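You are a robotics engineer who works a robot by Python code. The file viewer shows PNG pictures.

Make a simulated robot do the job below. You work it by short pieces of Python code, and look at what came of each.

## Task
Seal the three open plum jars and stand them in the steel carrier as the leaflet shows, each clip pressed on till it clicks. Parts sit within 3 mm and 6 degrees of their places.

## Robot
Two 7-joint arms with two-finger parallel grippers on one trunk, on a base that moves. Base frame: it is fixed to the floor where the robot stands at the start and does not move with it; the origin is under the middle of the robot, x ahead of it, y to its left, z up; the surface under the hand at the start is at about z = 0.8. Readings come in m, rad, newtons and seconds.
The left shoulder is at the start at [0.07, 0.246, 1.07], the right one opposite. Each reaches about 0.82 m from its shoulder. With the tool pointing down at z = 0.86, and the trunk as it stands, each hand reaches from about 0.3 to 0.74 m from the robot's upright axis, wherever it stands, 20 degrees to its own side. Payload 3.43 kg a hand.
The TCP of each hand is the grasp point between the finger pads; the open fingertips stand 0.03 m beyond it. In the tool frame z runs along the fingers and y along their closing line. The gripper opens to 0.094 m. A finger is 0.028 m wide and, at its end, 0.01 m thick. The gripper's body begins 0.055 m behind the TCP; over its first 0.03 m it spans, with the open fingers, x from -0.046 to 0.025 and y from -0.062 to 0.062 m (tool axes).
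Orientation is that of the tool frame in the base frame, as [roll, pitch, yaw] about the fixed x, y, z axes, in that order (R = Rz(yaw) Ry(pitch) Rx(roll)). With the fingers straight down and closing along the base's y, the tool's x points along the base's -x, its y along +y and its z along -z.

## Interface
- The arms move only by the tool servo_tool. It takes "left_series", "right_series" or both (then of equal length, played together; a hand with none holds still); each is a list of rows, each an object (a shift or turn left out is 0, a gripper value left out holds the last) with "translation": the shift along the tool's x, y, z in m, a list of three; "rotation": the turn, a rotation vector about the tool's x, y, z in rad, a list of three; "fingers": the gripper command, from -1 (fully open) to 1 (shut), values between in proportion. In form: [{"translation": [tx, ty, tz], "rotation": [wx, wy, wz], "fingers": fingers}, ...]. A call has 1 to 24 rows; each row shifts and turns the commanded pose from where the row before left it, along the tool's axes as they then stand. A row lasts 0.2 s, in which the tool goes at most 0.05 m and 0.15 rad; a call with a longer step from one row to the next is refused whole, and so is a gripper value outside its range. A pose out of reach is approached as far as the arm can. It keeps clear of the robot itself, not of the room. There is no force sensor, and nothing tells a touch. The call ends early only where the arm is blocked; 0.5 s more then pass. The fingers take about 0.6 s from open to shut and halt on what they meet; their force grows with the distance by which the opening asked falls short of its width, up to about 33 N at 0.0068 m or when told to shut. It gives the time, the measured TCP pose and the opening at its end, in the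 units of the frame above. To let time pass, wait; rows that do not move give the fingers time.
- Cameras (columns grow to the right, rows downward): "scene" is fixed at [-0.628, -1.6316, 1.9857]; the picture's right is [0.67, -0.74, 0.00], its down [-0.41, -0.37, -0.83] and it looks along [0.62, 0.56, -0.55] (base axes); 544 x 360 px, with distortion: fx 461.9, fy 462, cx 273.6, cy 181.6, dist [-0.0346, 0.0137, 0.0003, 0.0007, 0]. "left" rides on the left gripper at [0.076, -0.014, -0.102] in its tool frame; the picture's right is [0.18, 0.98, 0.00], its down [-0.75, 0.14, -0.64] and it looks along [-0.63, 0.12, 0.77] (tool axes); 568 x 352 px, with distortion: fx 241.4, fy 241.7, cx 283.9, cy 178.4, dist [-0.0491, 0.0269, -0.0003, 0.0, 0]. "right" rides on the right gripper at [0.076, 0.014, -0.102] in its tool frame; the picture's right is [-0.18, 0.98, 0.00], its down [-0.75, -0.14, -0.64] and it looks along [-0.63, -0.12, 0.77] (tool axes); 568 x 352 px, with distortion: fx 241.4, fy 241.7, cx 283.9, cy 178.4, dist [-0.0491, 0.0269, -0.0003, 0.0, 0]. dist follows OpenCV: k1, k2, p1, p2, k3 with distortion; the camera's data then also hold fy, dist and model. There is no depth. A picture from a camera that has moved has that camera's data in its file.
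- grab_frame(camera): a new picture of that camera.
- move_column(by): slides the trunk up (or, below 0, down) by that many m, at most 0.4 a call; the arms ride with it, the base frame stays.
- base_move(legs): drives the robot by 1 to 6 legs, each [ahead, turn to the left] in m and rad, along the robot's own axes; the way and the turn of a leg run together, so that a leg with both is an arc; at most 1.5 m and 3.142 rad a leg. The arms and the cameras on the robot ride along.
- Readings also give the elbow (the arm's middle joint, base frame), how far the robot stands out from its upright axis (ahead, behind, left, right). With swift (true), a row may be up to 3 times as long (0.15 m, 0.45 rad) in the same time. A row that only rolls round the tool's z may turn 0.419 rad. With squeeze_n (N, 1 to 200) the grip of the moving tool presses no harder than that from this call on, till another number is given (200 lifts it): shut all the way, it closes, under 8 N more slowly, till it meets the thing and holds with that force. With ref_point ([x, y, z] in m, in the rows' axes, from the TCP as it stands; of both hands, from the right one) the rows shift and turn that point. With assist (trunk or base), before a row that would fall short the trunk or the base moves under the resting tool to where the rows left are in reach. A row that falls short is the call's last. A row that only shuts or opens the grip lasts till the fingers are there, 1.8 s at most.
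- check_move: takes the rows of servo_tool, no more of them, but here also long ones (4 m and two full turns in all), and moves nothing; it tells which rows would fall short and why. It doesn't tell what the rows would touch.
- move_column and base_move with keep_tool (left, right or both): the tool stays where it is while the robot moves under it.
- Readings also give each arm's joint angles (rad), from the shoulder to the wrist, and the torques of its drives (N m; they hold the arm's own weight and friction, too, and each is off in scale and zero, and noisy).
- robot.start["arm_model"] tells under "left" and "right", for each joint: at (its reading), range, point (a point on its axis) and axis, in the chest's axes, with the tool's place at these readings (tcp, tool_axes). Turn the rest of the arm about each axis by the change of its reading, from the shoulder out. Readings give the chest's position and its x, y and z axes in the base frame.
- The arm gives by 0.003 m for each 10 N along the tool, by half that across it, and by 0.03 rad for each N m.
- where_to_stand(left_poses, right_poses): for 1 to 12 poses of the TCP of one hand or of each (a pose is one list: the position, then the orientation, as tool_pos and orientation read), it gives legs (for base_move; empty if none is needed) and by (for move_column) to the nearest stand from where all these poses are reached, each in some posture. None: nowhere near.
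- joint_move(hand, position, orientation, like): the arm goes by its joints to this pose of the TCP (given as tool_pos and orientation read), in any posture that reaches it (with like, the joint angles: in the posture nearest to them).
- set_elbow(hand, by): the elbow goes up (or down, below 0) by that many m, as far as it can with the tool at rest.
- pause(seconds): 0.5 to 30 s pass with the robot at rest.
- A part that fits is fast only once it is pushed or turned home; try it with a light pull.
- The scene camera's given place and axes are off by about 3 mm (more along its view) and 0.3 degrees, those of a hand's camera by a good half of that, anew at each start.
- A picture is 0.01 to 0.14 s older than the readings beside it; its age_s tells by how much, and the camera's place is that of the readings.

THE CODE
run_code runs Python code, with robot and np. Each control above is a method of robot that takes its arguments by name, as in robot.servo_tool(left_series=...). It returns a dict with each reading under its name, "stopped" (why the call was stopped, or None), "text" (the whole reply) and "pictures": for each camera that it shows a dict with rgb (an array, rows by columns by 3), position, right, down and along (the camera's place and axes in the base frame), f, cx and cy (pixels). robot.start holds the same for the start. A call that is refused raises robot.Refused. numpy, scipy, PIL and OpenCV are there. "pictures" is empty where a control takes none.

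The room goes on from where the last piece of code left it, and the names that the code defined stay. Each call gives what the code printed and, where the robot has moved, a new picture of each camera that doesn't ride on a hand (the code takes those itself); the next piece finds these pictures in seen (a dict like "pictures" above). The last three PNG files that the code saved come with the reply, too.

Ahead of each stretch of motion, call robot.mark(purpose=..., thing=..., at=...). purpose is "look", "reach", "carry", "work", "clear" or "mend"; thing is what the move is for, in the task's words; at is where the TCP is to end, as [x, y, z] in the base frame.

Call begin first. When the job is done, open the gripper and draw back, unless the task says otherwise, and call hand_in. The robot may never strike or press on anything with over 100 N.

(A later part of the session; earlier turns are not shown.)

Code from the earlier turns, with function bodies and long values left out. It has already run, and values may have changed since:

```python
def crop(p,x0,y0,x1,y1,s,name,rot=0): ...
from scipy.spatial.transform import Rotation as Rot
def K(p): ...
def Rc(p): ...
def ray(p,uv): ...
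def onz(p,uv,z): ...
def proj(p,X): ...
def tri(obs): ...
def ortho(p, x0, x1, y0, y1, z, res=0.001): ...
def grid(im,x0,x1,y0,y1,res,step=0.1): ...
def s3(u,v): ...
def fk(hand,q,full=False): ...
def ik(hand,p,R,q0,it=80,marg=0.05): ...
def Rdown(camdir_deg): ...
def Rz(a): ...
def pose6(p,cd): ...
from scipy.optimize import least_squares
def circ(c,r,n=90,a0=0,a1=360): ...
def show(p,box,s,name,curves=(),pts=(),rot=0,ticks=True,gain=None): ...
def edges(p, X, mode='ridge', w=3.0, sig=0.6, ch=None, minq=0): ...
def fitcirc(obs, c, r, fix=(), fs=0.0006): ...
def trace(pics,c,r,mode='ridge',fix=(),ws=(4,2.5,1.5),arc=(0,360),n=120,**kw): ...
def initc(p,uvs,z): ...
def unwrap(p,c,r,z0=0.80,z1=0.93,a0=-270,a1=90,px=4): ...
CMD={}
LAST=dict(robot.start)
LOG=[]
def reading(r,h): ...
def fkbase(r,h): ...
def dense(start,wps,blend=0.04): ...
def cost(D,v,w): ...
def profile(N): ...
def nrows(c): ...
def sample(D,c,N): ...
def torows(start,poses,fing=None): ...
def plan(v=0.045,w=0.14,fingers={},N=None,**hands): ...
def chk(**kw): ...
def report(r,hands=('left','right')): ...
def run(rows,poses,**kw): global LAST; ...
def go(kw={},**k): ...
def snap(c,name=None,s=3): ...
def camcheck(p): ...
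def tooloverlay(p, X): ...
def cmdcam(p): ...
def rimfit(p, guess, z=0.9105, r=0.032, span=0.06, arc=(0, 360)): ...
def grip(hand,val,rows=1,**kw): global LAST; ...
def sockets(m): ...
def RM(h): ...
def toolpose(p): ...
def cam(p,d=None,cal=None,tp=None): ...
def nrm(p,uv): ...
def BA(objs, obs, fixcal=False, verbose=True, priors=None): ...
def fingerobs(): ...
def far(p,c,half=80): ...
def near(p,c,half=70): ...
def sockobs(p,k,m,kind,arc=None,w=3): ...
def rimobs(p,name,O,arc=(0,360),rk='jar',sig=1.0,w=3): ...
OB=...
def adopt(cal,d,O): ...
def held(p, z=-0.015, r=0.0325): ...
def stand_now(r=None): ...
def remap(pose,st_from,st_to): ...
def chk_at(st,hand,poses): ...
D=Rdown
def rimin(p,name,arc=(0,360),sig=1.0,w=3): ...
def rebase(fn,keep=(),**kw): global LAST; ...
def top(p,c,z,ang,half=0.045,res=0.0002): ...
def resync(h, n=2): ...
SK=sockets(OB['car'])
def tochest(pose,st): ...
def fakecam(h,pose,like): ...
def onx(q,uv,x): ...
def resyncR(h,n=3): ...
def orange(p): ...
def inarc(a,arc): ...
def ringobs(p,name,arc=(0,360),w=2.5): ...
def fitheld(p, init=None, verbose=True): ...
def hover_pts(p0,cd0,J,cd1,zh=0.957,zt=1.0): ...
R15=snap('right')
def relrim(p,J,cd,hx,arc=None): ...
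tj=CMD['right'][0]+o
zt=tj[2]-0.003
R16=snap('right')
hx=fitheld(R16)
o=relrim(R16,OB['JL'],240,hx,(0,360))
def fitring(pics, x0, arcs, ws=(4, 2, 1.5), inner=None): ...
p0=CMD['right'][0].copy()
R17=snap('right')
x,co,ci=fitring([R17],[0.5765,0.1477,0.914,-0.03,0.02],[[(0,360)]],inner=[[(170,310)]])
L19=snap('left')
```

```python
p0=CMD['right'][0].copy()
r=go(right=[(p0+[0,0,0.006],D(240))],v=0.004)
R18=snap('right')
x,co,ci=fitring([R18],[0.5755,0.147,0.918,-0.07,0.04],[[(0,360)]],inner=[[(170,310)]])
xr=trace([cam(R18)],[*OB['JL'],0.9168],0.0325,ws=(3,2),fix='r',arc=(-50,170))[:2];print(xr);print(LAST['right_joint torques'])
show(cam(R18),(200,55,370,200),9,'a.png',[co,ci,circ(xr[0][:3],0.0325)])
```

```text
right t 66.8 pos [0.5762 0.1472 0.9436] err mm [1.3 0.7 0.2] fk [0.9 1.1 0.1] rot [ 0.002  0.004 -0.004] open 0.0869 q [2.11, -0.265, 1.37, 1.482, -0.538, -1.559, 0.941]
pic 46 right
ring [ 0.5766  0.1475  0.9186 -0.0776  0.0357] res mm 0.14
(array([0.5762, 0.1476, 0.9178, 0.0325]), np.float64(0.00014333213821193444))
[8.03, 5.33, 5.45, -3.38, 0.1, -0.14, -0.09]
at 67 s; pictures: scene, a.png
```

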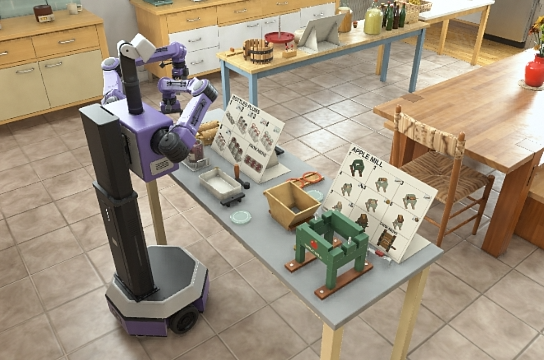

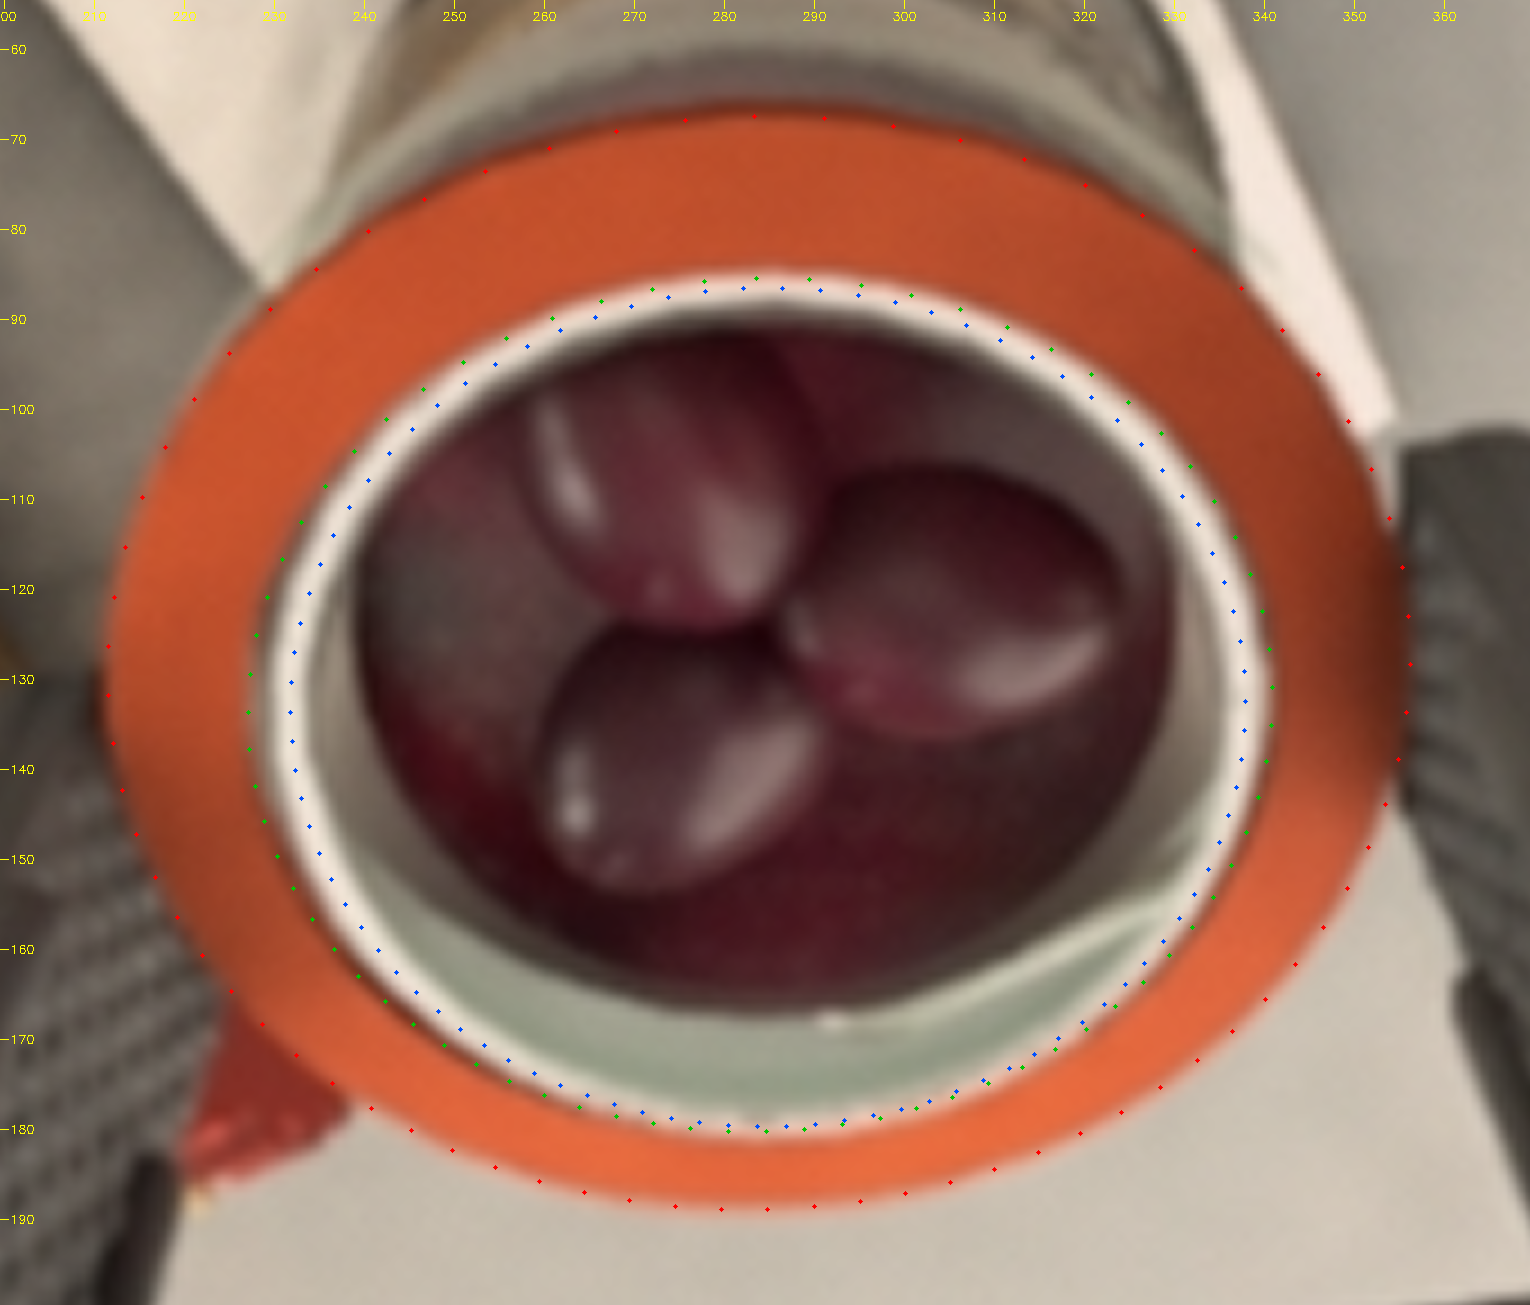

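```python
p0=CMD['right'][0].copy()
r=go(right=[(p0+[-0.0008,-0.0004,-0.0005],D(240),0.0003),(p0+[-0.0008,-0.0004,-0.0058],D(240))],v=0.0025)
R19=snap('right')
x,co,ci=fitring([R19],[0.5762,0.1475,0.9145,-0.02,0.01],[[(0,360)]],inner=[[(170,310)]])
xr=trace([cam(R19)],[*OB['JL'],0.9172],0.0325,ws=(3,2),fix='r',arc=(-50,170))[:2];print(xr);print(LAST['right_joint torques'])
show(cam(R19),(200,55,370,200),9,'a.png',[co])
L19=snap('left');show(L19,(0,0,130,170),8,'b.png')
```

```text
right t 68.0 pos [0.576  0.1469 0.9414] err mm [1.9 0.8 3.8] fk [1.7 0.7 4.5] rot [ 0.001 -0.002 -0.005] open 0.0869 q [2.112, -0.265, 1.365, 1.487, -0.545, -1.55, 0.941]
pic 47 right
ring [ 0.5764  0.1468  0.9165 -0.0831  0.0359] res mm 0.1
(array([0.5765, 0.147 , 0.9174, 0.0325]), np.float64(0.00010218662895088507))
[6.09, 4.03, 3.44, -1.72, -0.03, 0.04, -0.11]
pic 48 left
at 68 s; pictures: scene, a.png, b.png
```

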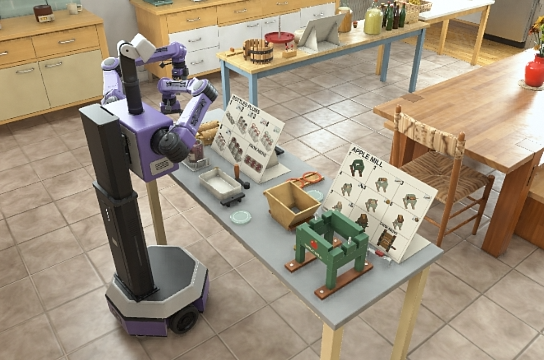

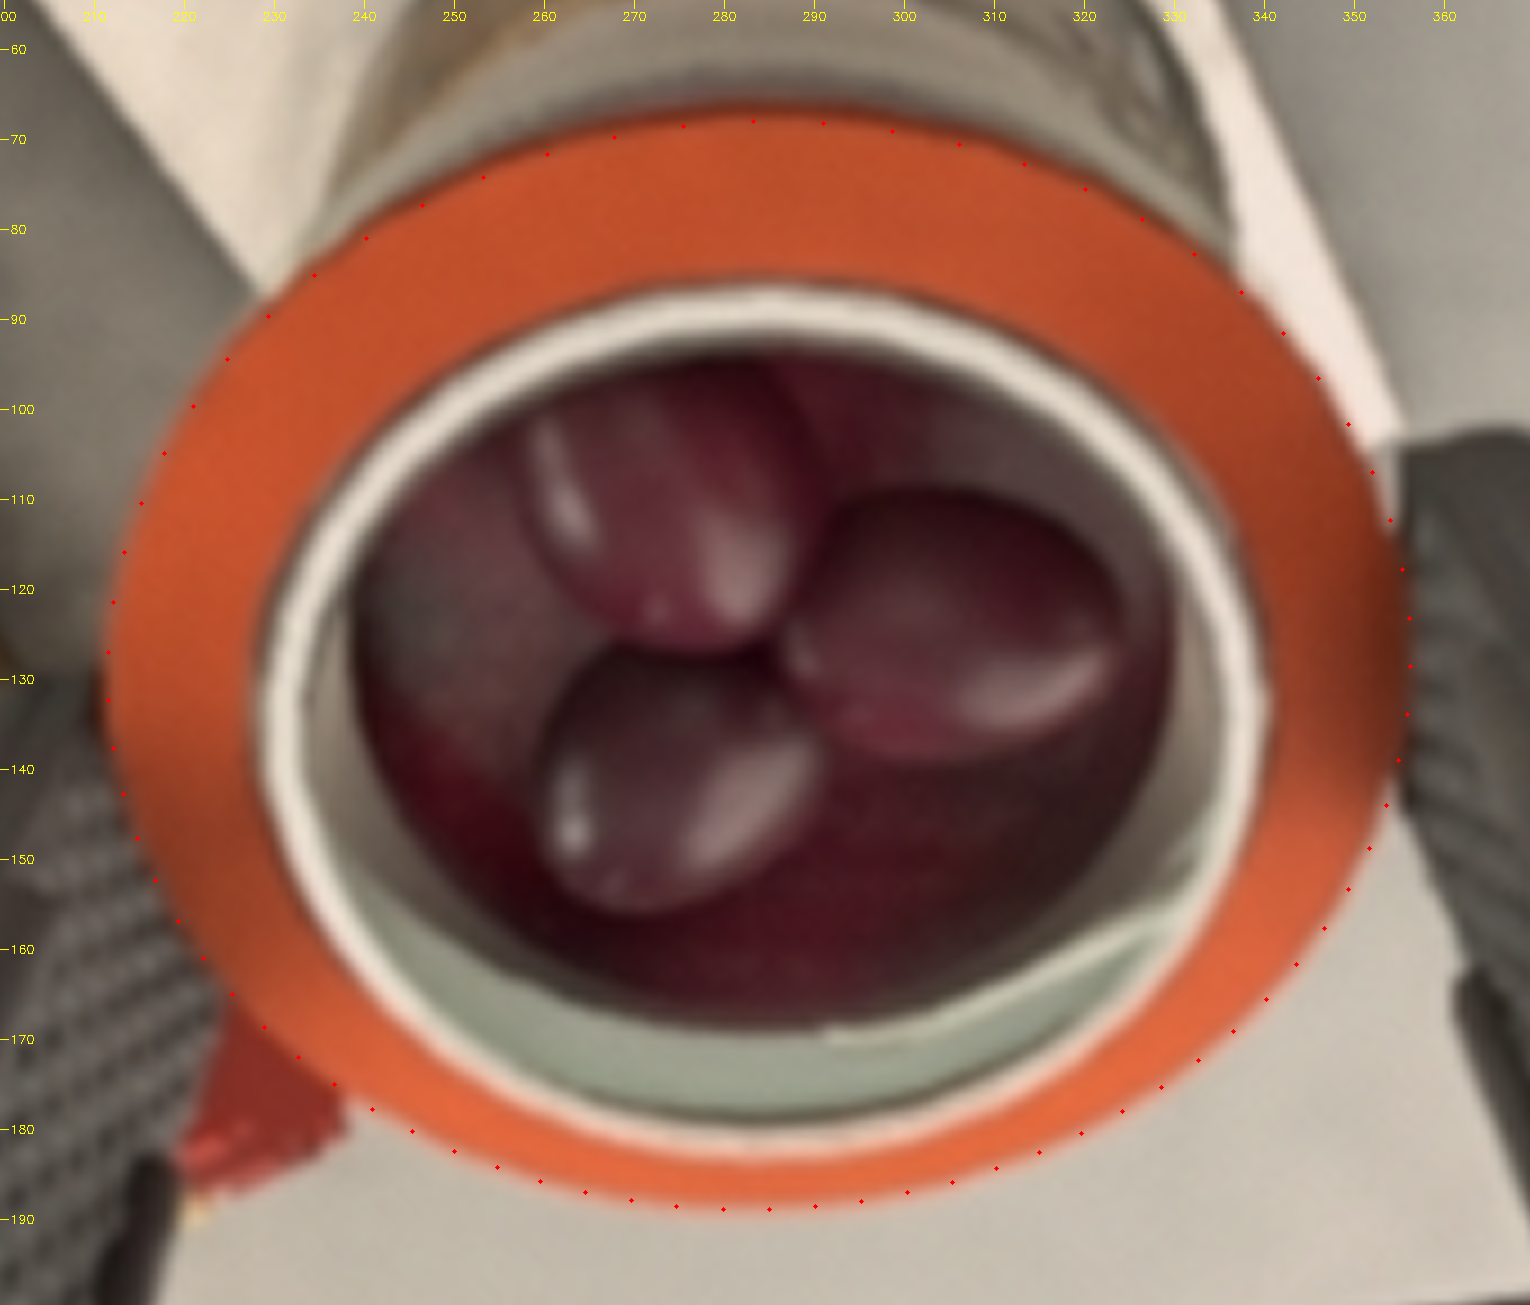

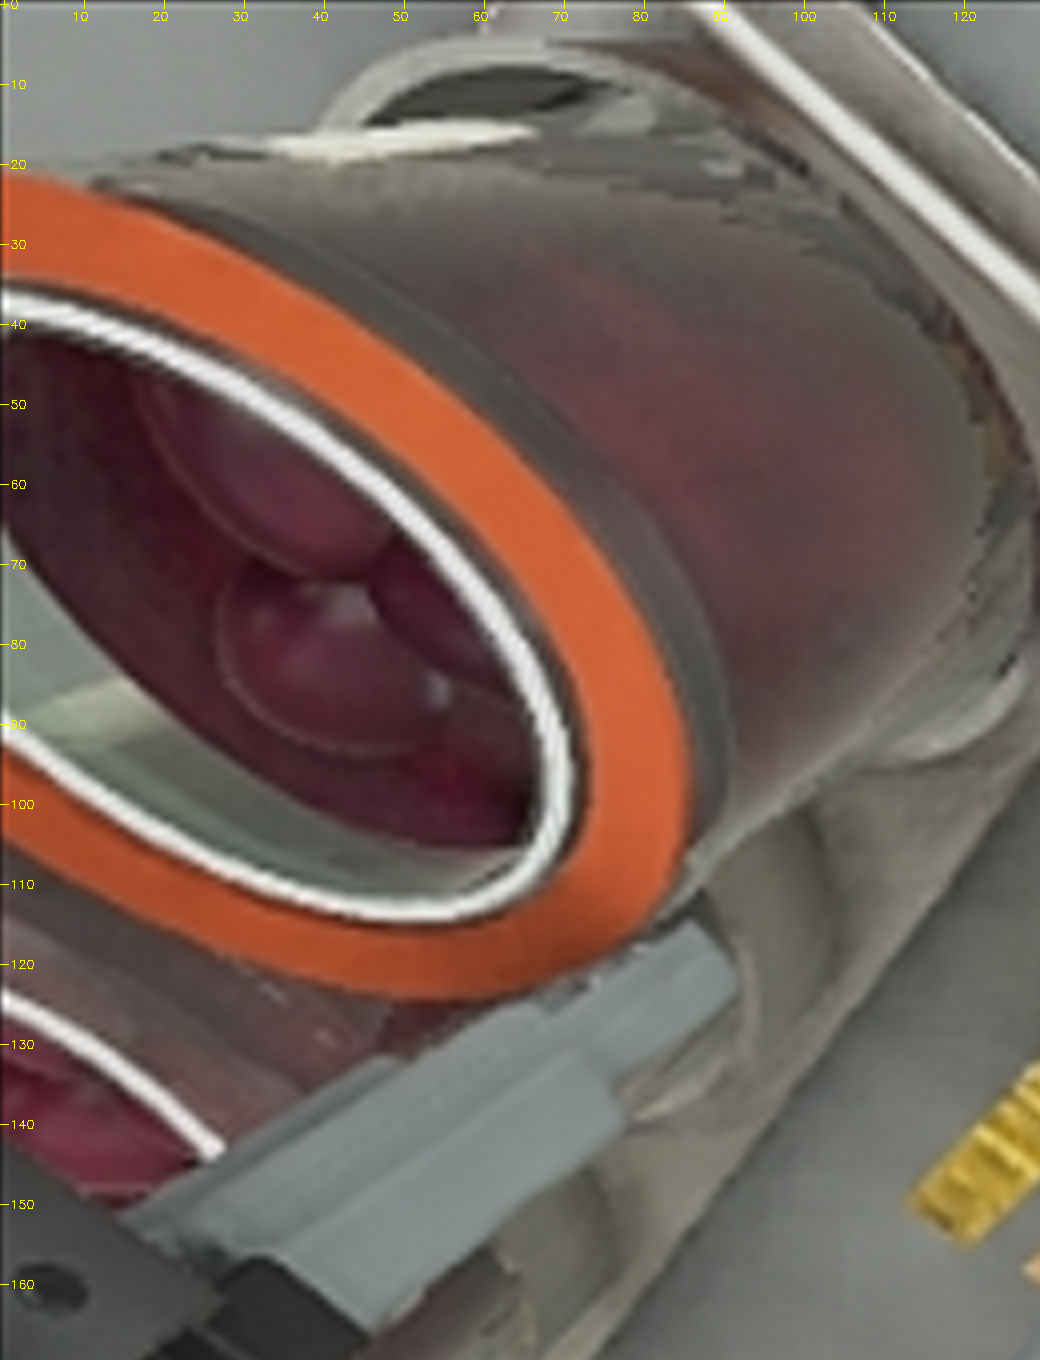

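```python
p0=CMD['right'][0].copy()
r=go(right=[(p0+[0,0,0.003],D(240))],v=0.008)
r=grip('right',-1)
R20=snap('right')
x,co,ci=fitring([R20],[0.5762,0.1475,0.914,0,0],[[(0,360)]],inner=[[(170,310)]])
xr=trace([cam(R20)],[*OB['JL'],0.9172],0.0325,ws=(3,2),fix='r',arc=(0,360))[:2];print(xr)
show(cam(R20),(190,50,380,200),8,'a.png',[co])
L19=snap('left');show(L19,(0,0,130,170),8,'b.png')
```

```text
right t 68.6 pos [0.576  0.1469 0.9414] err mm [1.9 0.8 0.8] fk [1.9 0.9 1.5] rot [ 0.001 -0.001 -0.005] open 0.0869 q [2.114, -0.265, 1.365, 1.487, -0.543, -1.55, 0.941]
right t 69.1 pos [0.5774 0.1467 0.9414] err mm [3.3 0.6 0.8] fk [1.9 0.7 0.4] rot [ 0.001  0.    -0.002] open 0.0938 q [2.114, -0.265, 1.363, 1.489, -0.543, -1.548, 0.941]
pic 49 right
ring [ 0.5763  0.1462  0.9112  0.0088 -0.0043] res mm 0.1
(array([0.5767, 0.1469, 0.9175, 0.0325]), np.float64(0.00010691119086178591))
pic 50 left
at 69 s; pictures: scene, a.png, b.png
```

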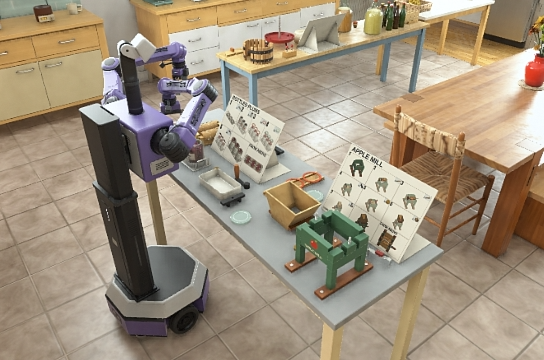

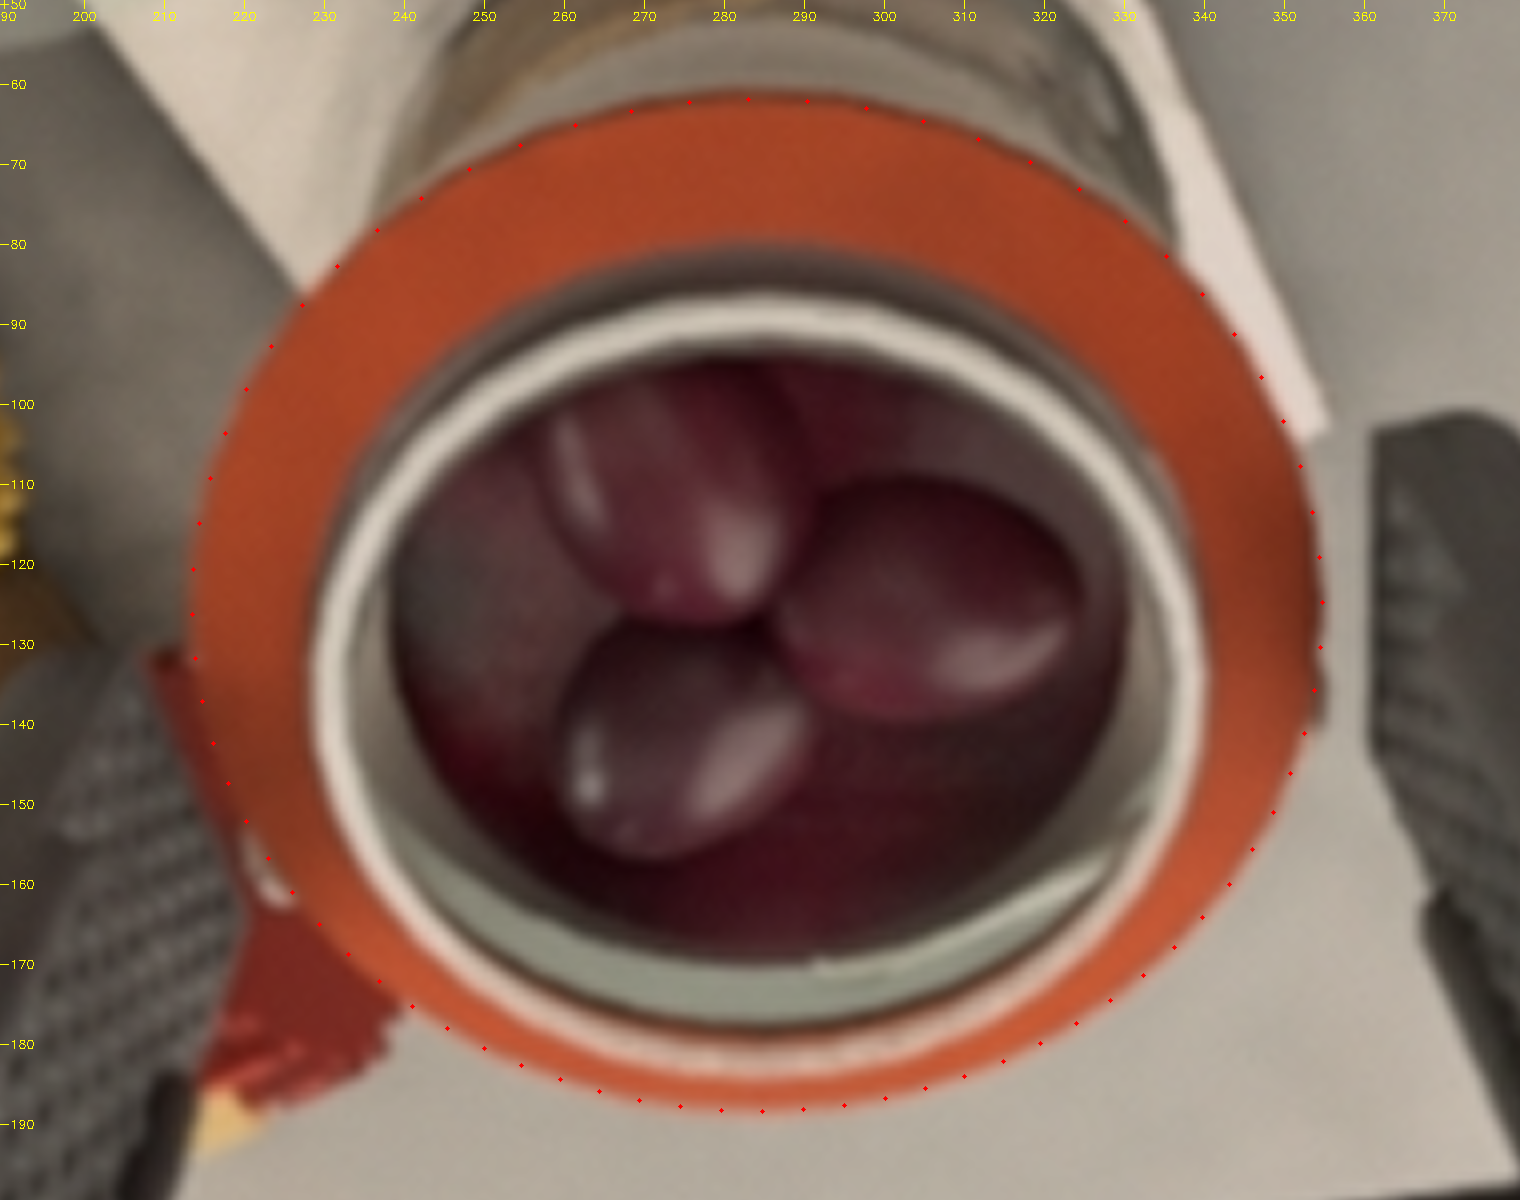

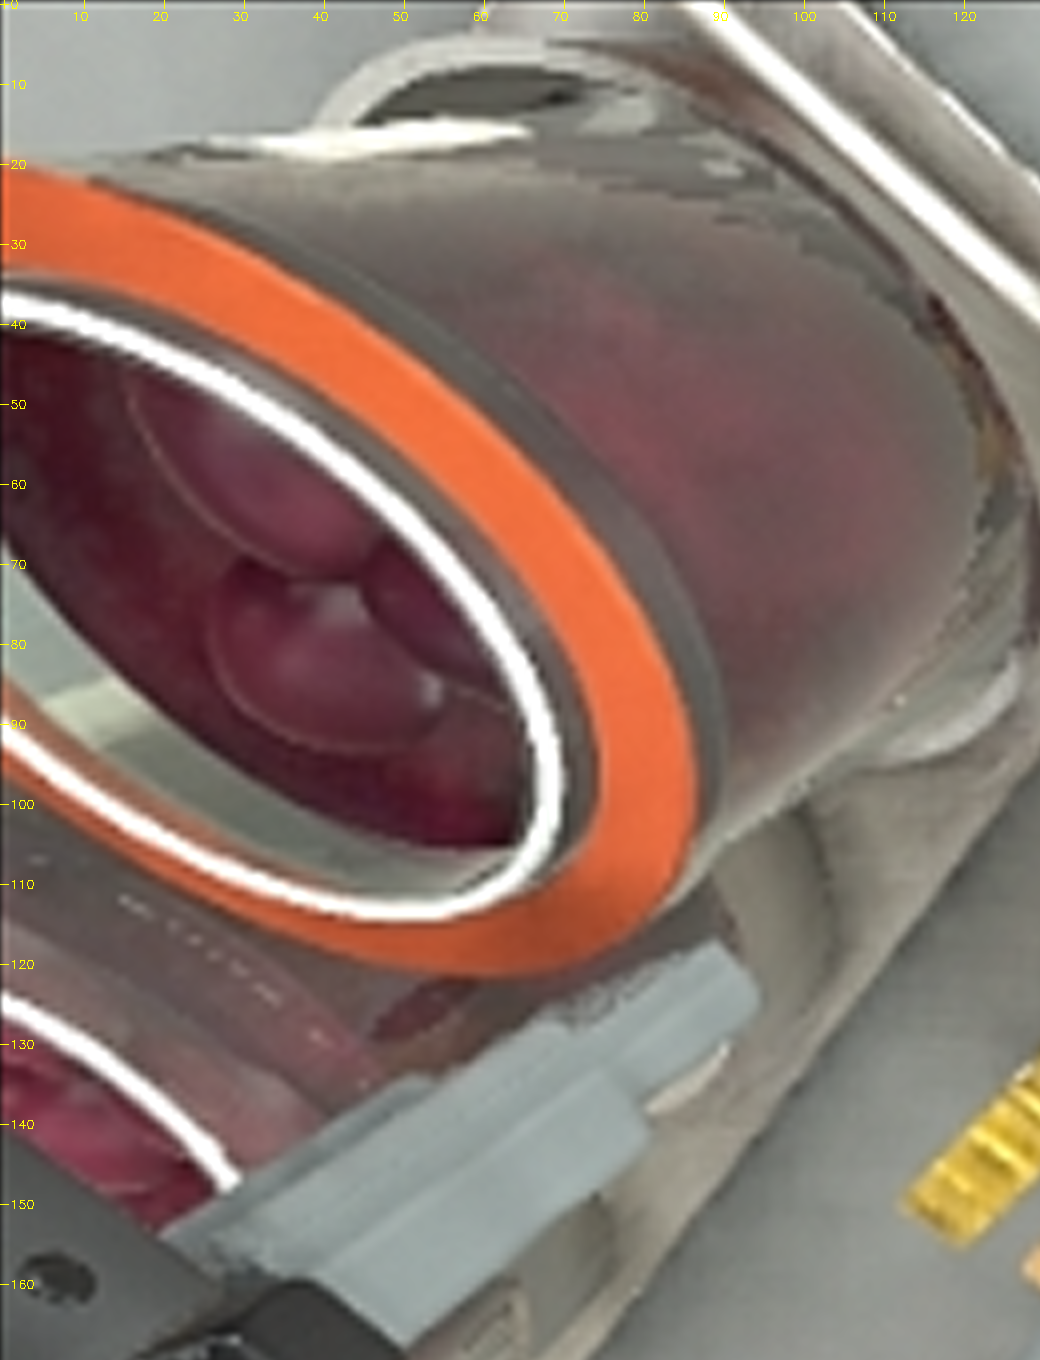

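```python
OB['JL']=np.array([0.5762,0.1474])
resync('right',2);resyncR('right',2)
def back_pts(cd0,T,cd1,zh,via=(0.59,-0.47)):
    p0=CMD['right'][0]
    return [([p0[0],p0[1],0.995],D(cd0),0.03),([0.555,-0.28,1.005],D(cd0+(cd1-cd0)*0.6),0.08),([*via,1.0],D(cd1),0.05),([T[0]-0.004,T[1],zh+0.075],D(cd1),0.04),([*T,zh],D(cd1))]
wr=back_pts(240,OB['r2'],166,0.866)
chk(right=wr,v=0.05,w=0.15)
robot.mark(purpose='reach',thing='second rubber ring',at=[*OB['r2'],0.839])
r=go(right=wr,v=0.045)
def ringlook(name,show_=True):
    p=snap('right');x,co,ci=fitring([p],[*OB[name],0.8137,0,0],[[(0,360)]],ws=(6,3,1.5),inner=[[(0,360)]])
    t=cam(p)['tool'][0];print('tool',t,'offset mm',np.round((x[:3]-t)*1e3,1),LAST['right_elbow'])
    show(cam(p),(0,0,568,352),3,'a.png',[co,ci]);return x[:3]-t
o=ringlook('r2')
```

```text
resync [2.3 0.8 0.9]
resyncR [ 0.0005 -0.0004 -0.0031]
20 rows: every row is in reach
right t 74.0 pos [ 0.7133 -0.5464  0.8674] err mm [ 0.9 -0.1  1.4] fk [ 1.7 -1.   2.1] rot [0.004 0.001 0.002] open 0.0938 q [2.187, 1.196, 0.737, 1.447, -0.84, -1.614, 0.77]
pic 51 right
ring [ 0.7123 -0.546   0.8145 -0.0031 -0.0061] res mm 0.12
tool [ 0.7138 -0.5466  0.8671] offset mm [ -1.5   0.6 -52.6] [0.384, -0.534, 1.1216]
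at 74 s; pictures: scene, a.png
```

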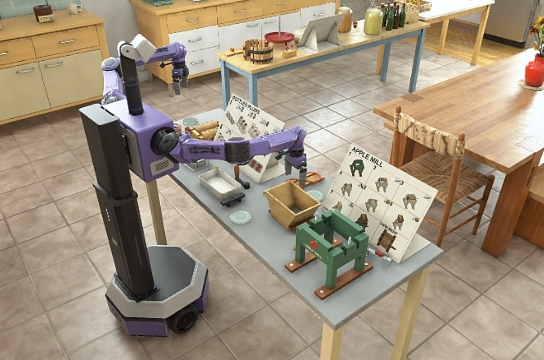

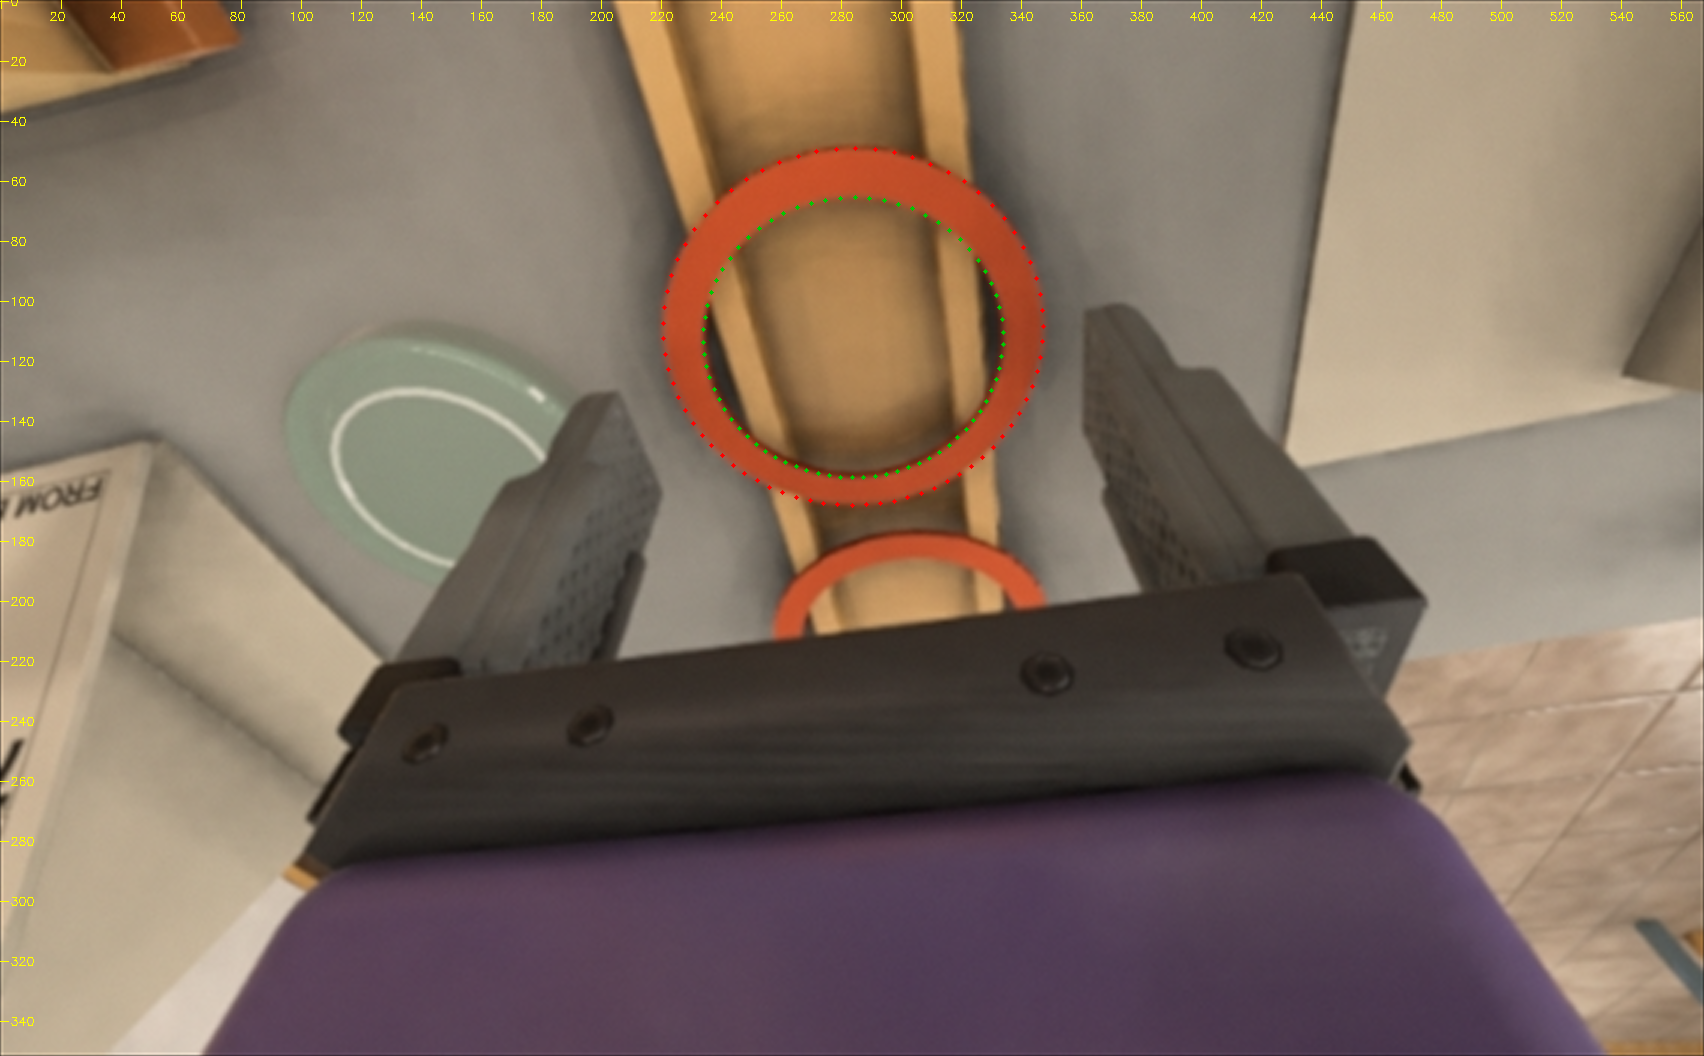

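```python
def pick(o,depth,cd,sq=12,hand='right'):
    p0=CMD[hand][0];t=p0+o+[0,0,depth]
    r=go(**{hand:[([t[0],t[1],p0[2]-0.006],D(cd),0.003),(t,D(cd))]},v=0.015)
    return grip(hand,1,squeeze_n=sq)
def ringhand(p,cd):
    t,Rr=cam(p)['tool'];c=t+Rr@[0,0,0.025]
    x,co,ci=fitring([p],[*c,0,0],[[(0,360)]],ws=(4,2,1.5),inner=[[(cd-60,cd+60)]])
    print('in tool',np.round(Rr.T@(x[:3]-t)*1e3,1));return x,co,ci
pick(o,0.0255,166)
R21=snap('right');ringhand(R21,166)
def carry_pts(cd0,J,cd1,zh,via=(0.59,-0.47)):
    p0=CMD['right'][0]
    return [([p0[0]-0.004,p0[1],p0[2]+0.10],D(cd0),0.04),([*via,1.0],D(cd0),0.05),([0.555,-0.28,1.005],D(cd0+(cd1-cd0)*0.45),0.08),([J[0]-0.002,J[1]-0.01,0.995],D(cd1),0.03),([*J,zh],D(cd1))]
wr=carry_pts(166,OB['JM'],230,0.950)
chk(right=wr+[([*OB['JM'],0.94],D(230))],v=0.05,w=0.15)
if LAST['right_opening']>0.08:
    robot.mark(purpose='carry',thing='second rubber ring',at=[*OB['JM'],0.941])
    r=go(right=wr,v=0.045)
    def ringover(J,cd):
        p=snap('right');x,co,ci=ringhand(p,cd)
        xr,e,_=trace([cam(p)],[*J,0.9172],0.0325,ws=(4,2,1.5),fix='r',arc=(cd+75,cd+265),sig=1.0)
        t=cam(p)['tool'][0];print('rim',xr,round(e*1e3,2),'rim-ring mm',np.round((xr[:3]-x[:3])*1e3,1),'tcp-ridge',round((t[2]-xr[2])*1e3,1))
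        show(cam(p),(190,45,380,205),8,'a.png',[co,circ(xr[:3],0.0325)]);return xr[:3]-x[:3],t[2]-xr[2]
    o,hh=ringover(OB['JM'],230)
```

```text
right t 75.2 pos [ 0.7126 -0.5467  0.8381] err mm [ 1.7 -1.  -0.8] fk [ 1.  -1.2  1. ] rot [ 0.003 -0.001  0.002] open 0.0938 q [2.114, 1.203, 0.752, 1.45, -0.887, -1.538, 0.744]
right t 76.5 pos [ 0.7129 -0.5468  0.8377] err mm [ 2.  -1.1 -1.2] fk [ 1.3 -0.9  0.5] rot [ 0.003 -0.001  0.002] open 0.0871 q [2.112, 1.201, 0.752, 1.449, -0.887, -1.536, 0.742]
pic 52 right
ring [ 0.7129 -0.5463  0.8135 -0.0055 -0.0016] res mm 0.11
in tool [-0.1 -0.1 24.7]
18 rows: every row is in reach
right t 81.1 pos [0.558  0.0393 0.9504] err mm [-0.1 -2.   0.4] fk [-0.5 -2.   0.6] rot [-0.002 -0.003  0.002] open 0.0871 q [2.211, 0.091, 1.328, 1.925, -0.583, -1.454, 1.11]
pic 53 right
ring [ 0.5577  0.0394  0.9258 -0.0101 -0.001 ] res mm 0.11
in tool [-0.  -0.1 24.4]
rim [0.5589 0.0426 0.9169 0.0325] 0.08 rim-ring mm [ 1.1  3.2 -8.9] tcp-ridge 33.3
at 81 s; pictures: scene, a.png
```

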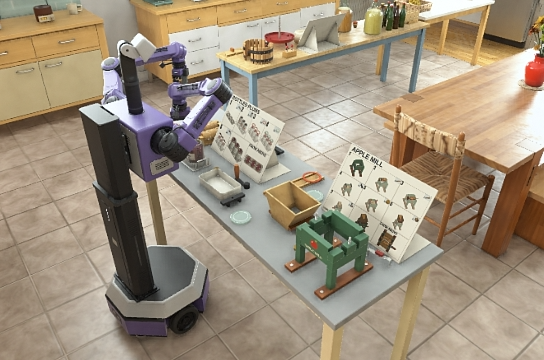

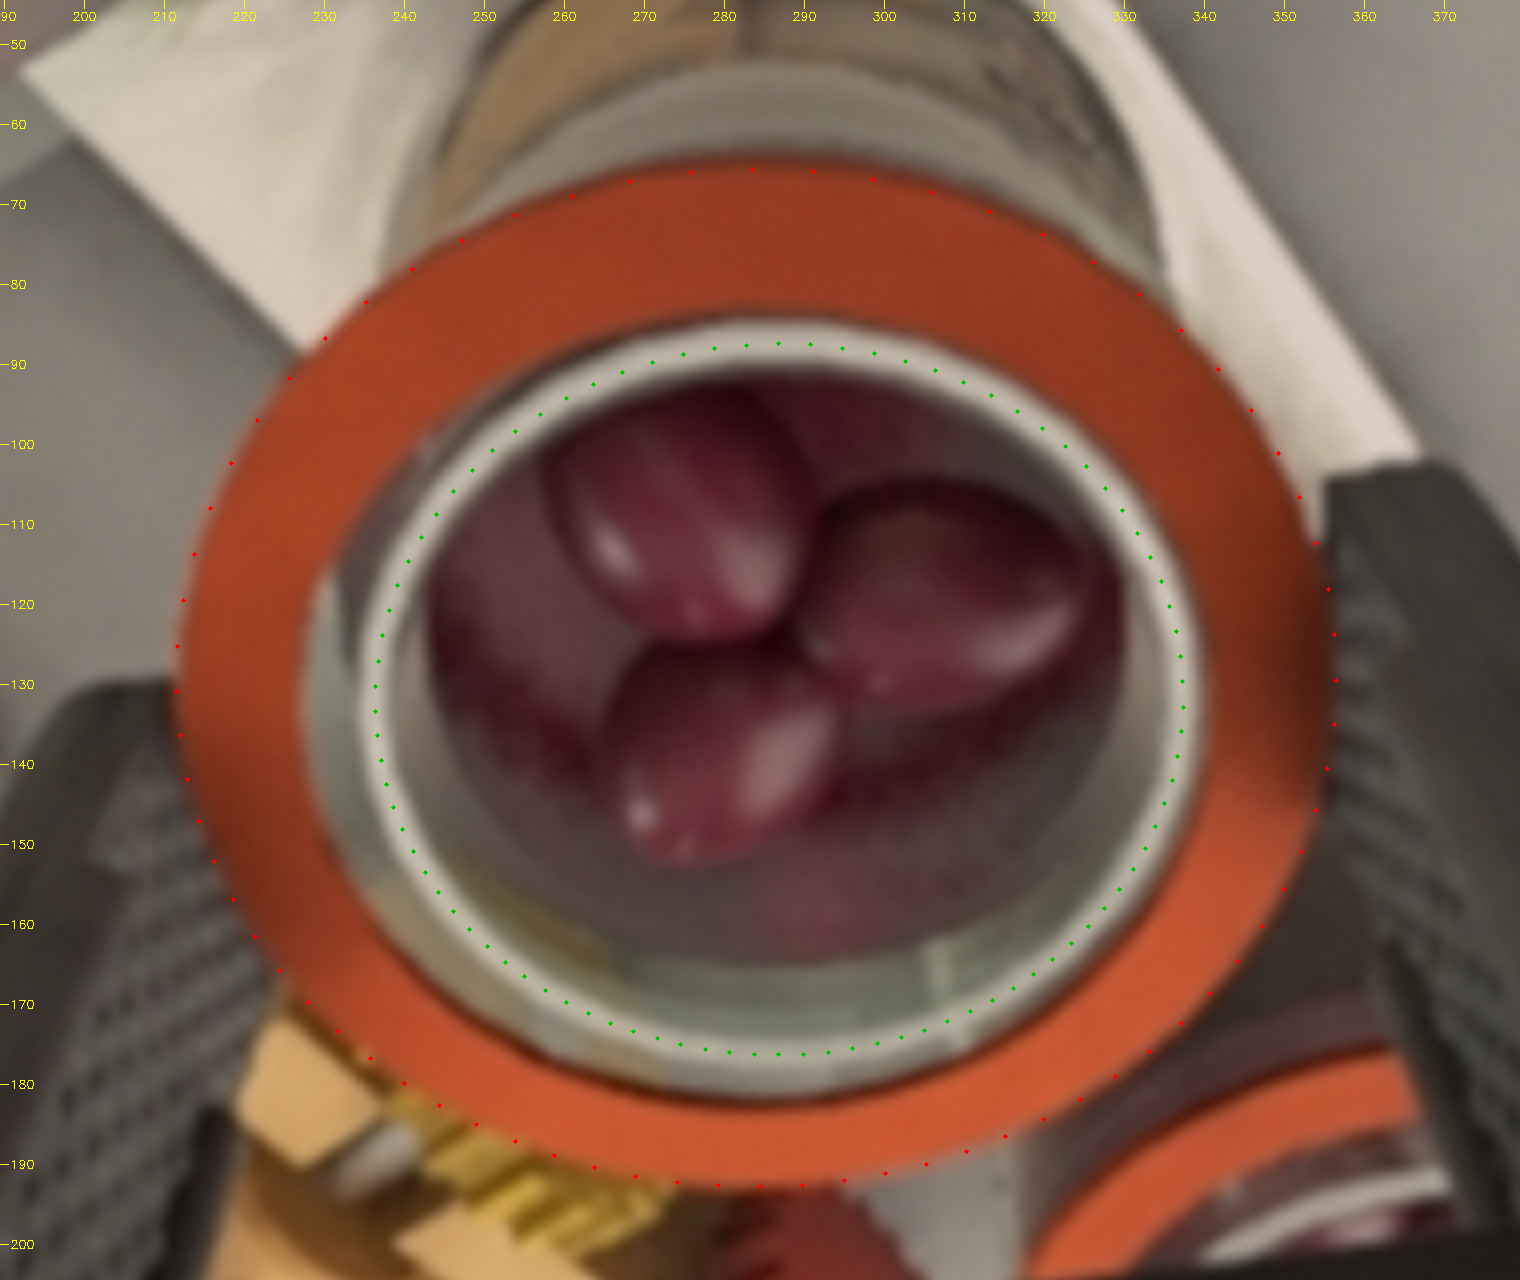

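```python
def step(dp,cd,v=0.004,hand='right'):
    return go(**{hand:[(CMD[hand][0]+np.array(dp),D(cd))]},v=v)
r=step([o[0],o[1],0.0295-hh],230)
o,hh=ringover([0.5588,0.0424],230)
if np.linalg.norm(o[:2])<0.0012:
    p0=CMD['right'][0]
    r=go(right=[(p0+[o[0],o[1],-0.0008],D(230),0.0004),(p0+[o[0],o[1],0.0242-hh],D(230))],v=0.003)
    o,hh=ringover([0.5588,0.0424],230);print(LAST['right_joint torques'],LOG[-2][1]['right_joint torques'])
```

```text
right t 81.9 pos [0.5579 0.0433 0.9453] err mm [-1.3 -1.1 -0.9] fk [-0.7 -1.8 -0.5] rot [-0.002 -0.003  0.004] open 0.0871 q [2.19, 0.079, 1.33, 1.915, -0.6, -1.456, 1.119]
pic 54 right
ring [ 0.5585  0.0431  0.9203 -0.0003 -0.0096] res mm 0.16
in tool [ 0.  -0.1 24.7]
rim [0.5584 0.0424 0.9164 0.0325] 0.08 rim-ring mm [-0.1 -0.7 -3.9] tcp-ridge 28.6
right t 83.0 pos [0.5587 0.0425 0.9414] err mm [-0.4 -1.2 -0.4] fk [-1.5 -0.7  0.1] rot [-0.002 -0.003  0.004] open 0.0871 q [2.187, 0.075, 1.325, 1.92, -0.613, -1.445, 1.121]
pic 55 right
ring [ 0.5588  0.0426  0.9171 -0.0313  0.0199] res mm 0.11
in tool [-0.1 -0.2 24.4]
rim [0.559  0.0418 0.9171 0.0325] 0.09 rim-ring mm [ 0.2 -0.9 -0.1] tcp-ridge 24.5
[7.65, 4.05, 5.09, -2.67, 0.05, 0.03, 0.0] [7.44, 3.4, 5.55, -3.15, -0.04, -0.14, -0.03]
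at 83 s; pictures: scene, a.png
```

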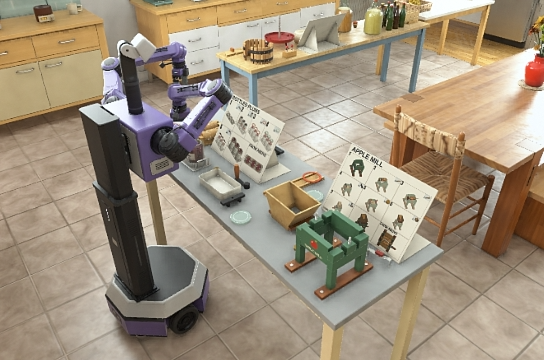

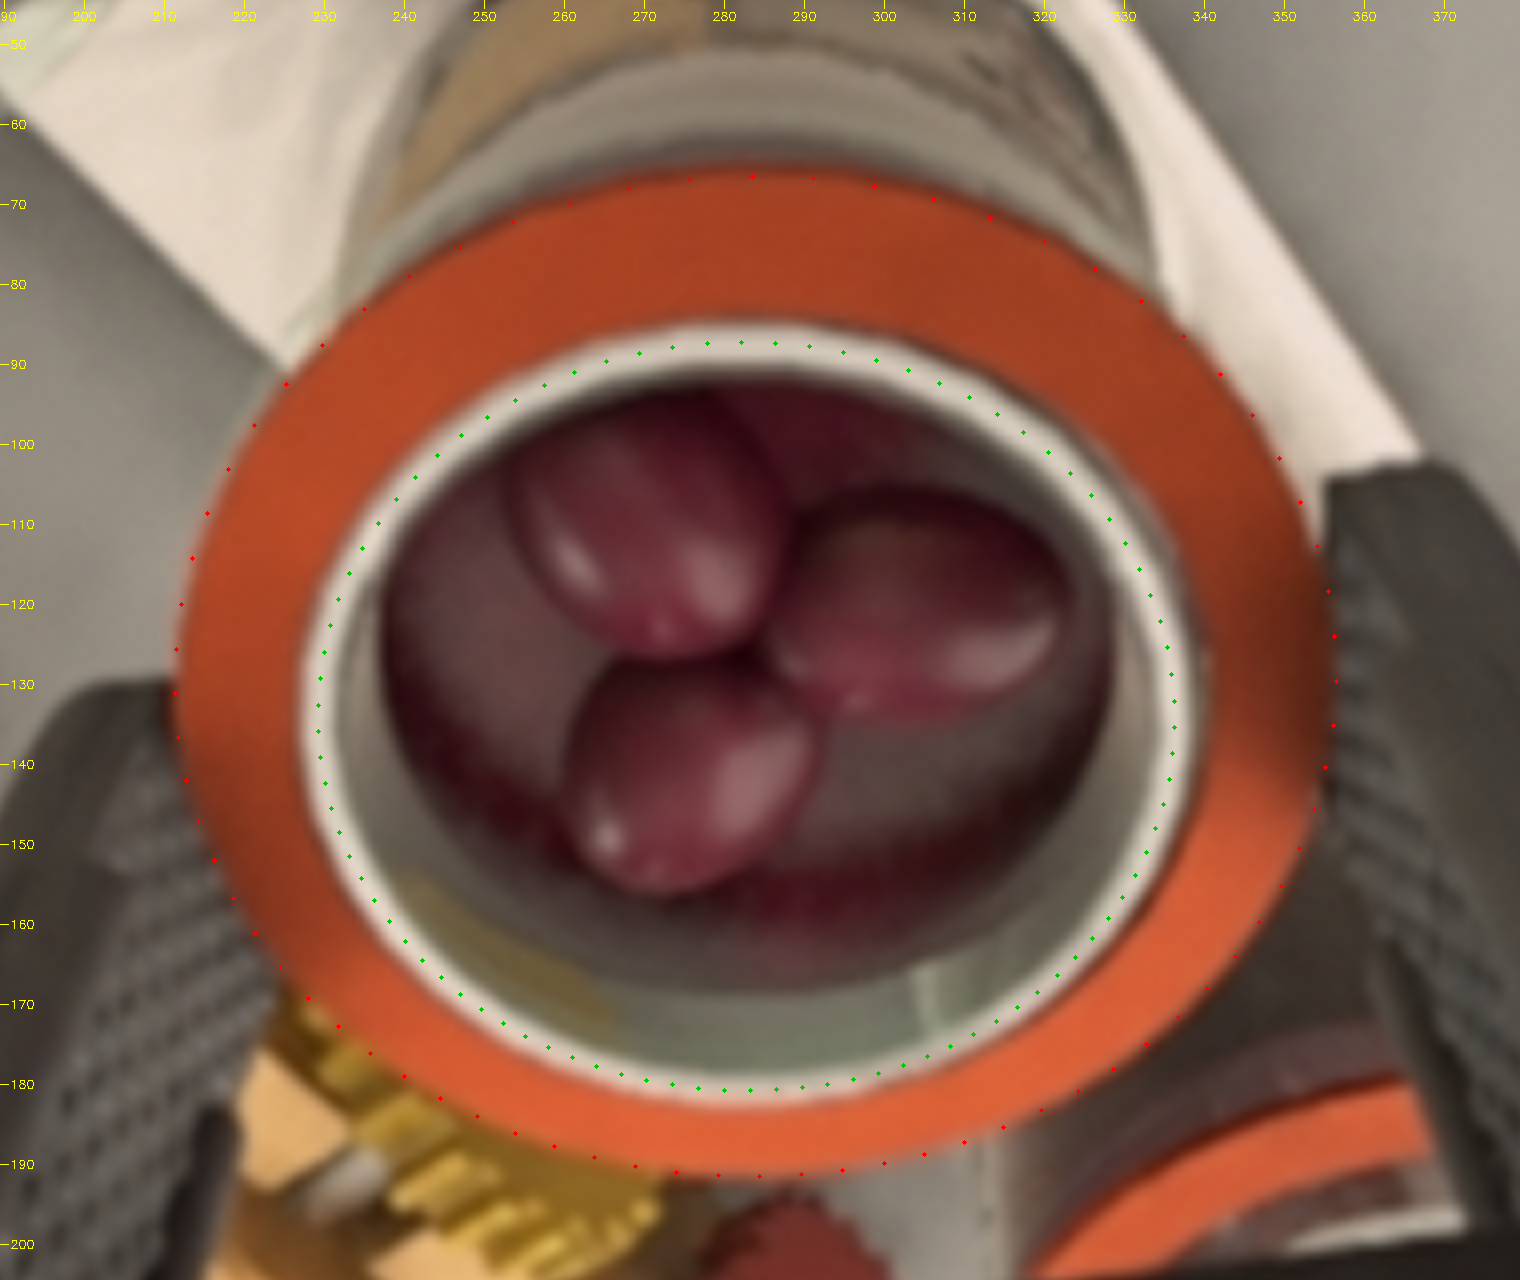

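```python
r=step([0.0003,-0.0012,0],230)
o,hh=ringover([0.5588,0.0424],230)
if np.linalg.norm(o[:2])<0.0006:
    r=grip('right',-1)
    p=snap('right');x,co,ci=fitring([p],[0.5588,0.042,0.9115,0,0],[[(0,360)]],inner=[[(170,290)]])
    xr=trace([cam(p)],[0.5588,0.042,0.9172],0.0325,ws=(3,2),fix='r')[:2];print(xr)
    show(cam(p),(190,10,380,205),7,'a.png',[co,circ(SK[1],0.0483)])
```

```text
right t 83.5 pos [0.5591 0.043  0.9437] err mm [-0.3  0.5  1.9] fk [-1.5 -0.2 -0.4] rot [-0.001 -0.004  0.004] open 0.0871 q [2.185, 0.077, 1.323, 1.92, -0.613, -1.445, 1.117]
pic 56 right
ring [ 0.5593  0.0427  0.9176 -0.0339  0.0187] res mm 0.1
in tool [-0.1 -0.1 24.5]
rim [0.5591 0.0422 0.9176 0.0325] 0.09 rim-ring mm [-0.2 -0.5  0. ] tcp-ridge 24.5
right t 84.0 pos [0.561  0.0413 0.9411] err mm [ 1.6 -1.2 -0.7] fk [ 0.3 -1.4 -1.8] rot [-0.002 -0.006  0.004] open 0.0942 q [2.183, 0.079, 1.319, 1.92, -0.616, -1.443, 1.117]
pic 57 right
ring [ 0.5597  0.042   0.9116  0.0107 -0.0046] res mm 0.13
(array([0.5599, 0.042 , 0.9169, 0.0325]), np.float64(0.00017350629008902607))
at 84 s; pictures: scene, a.png
```

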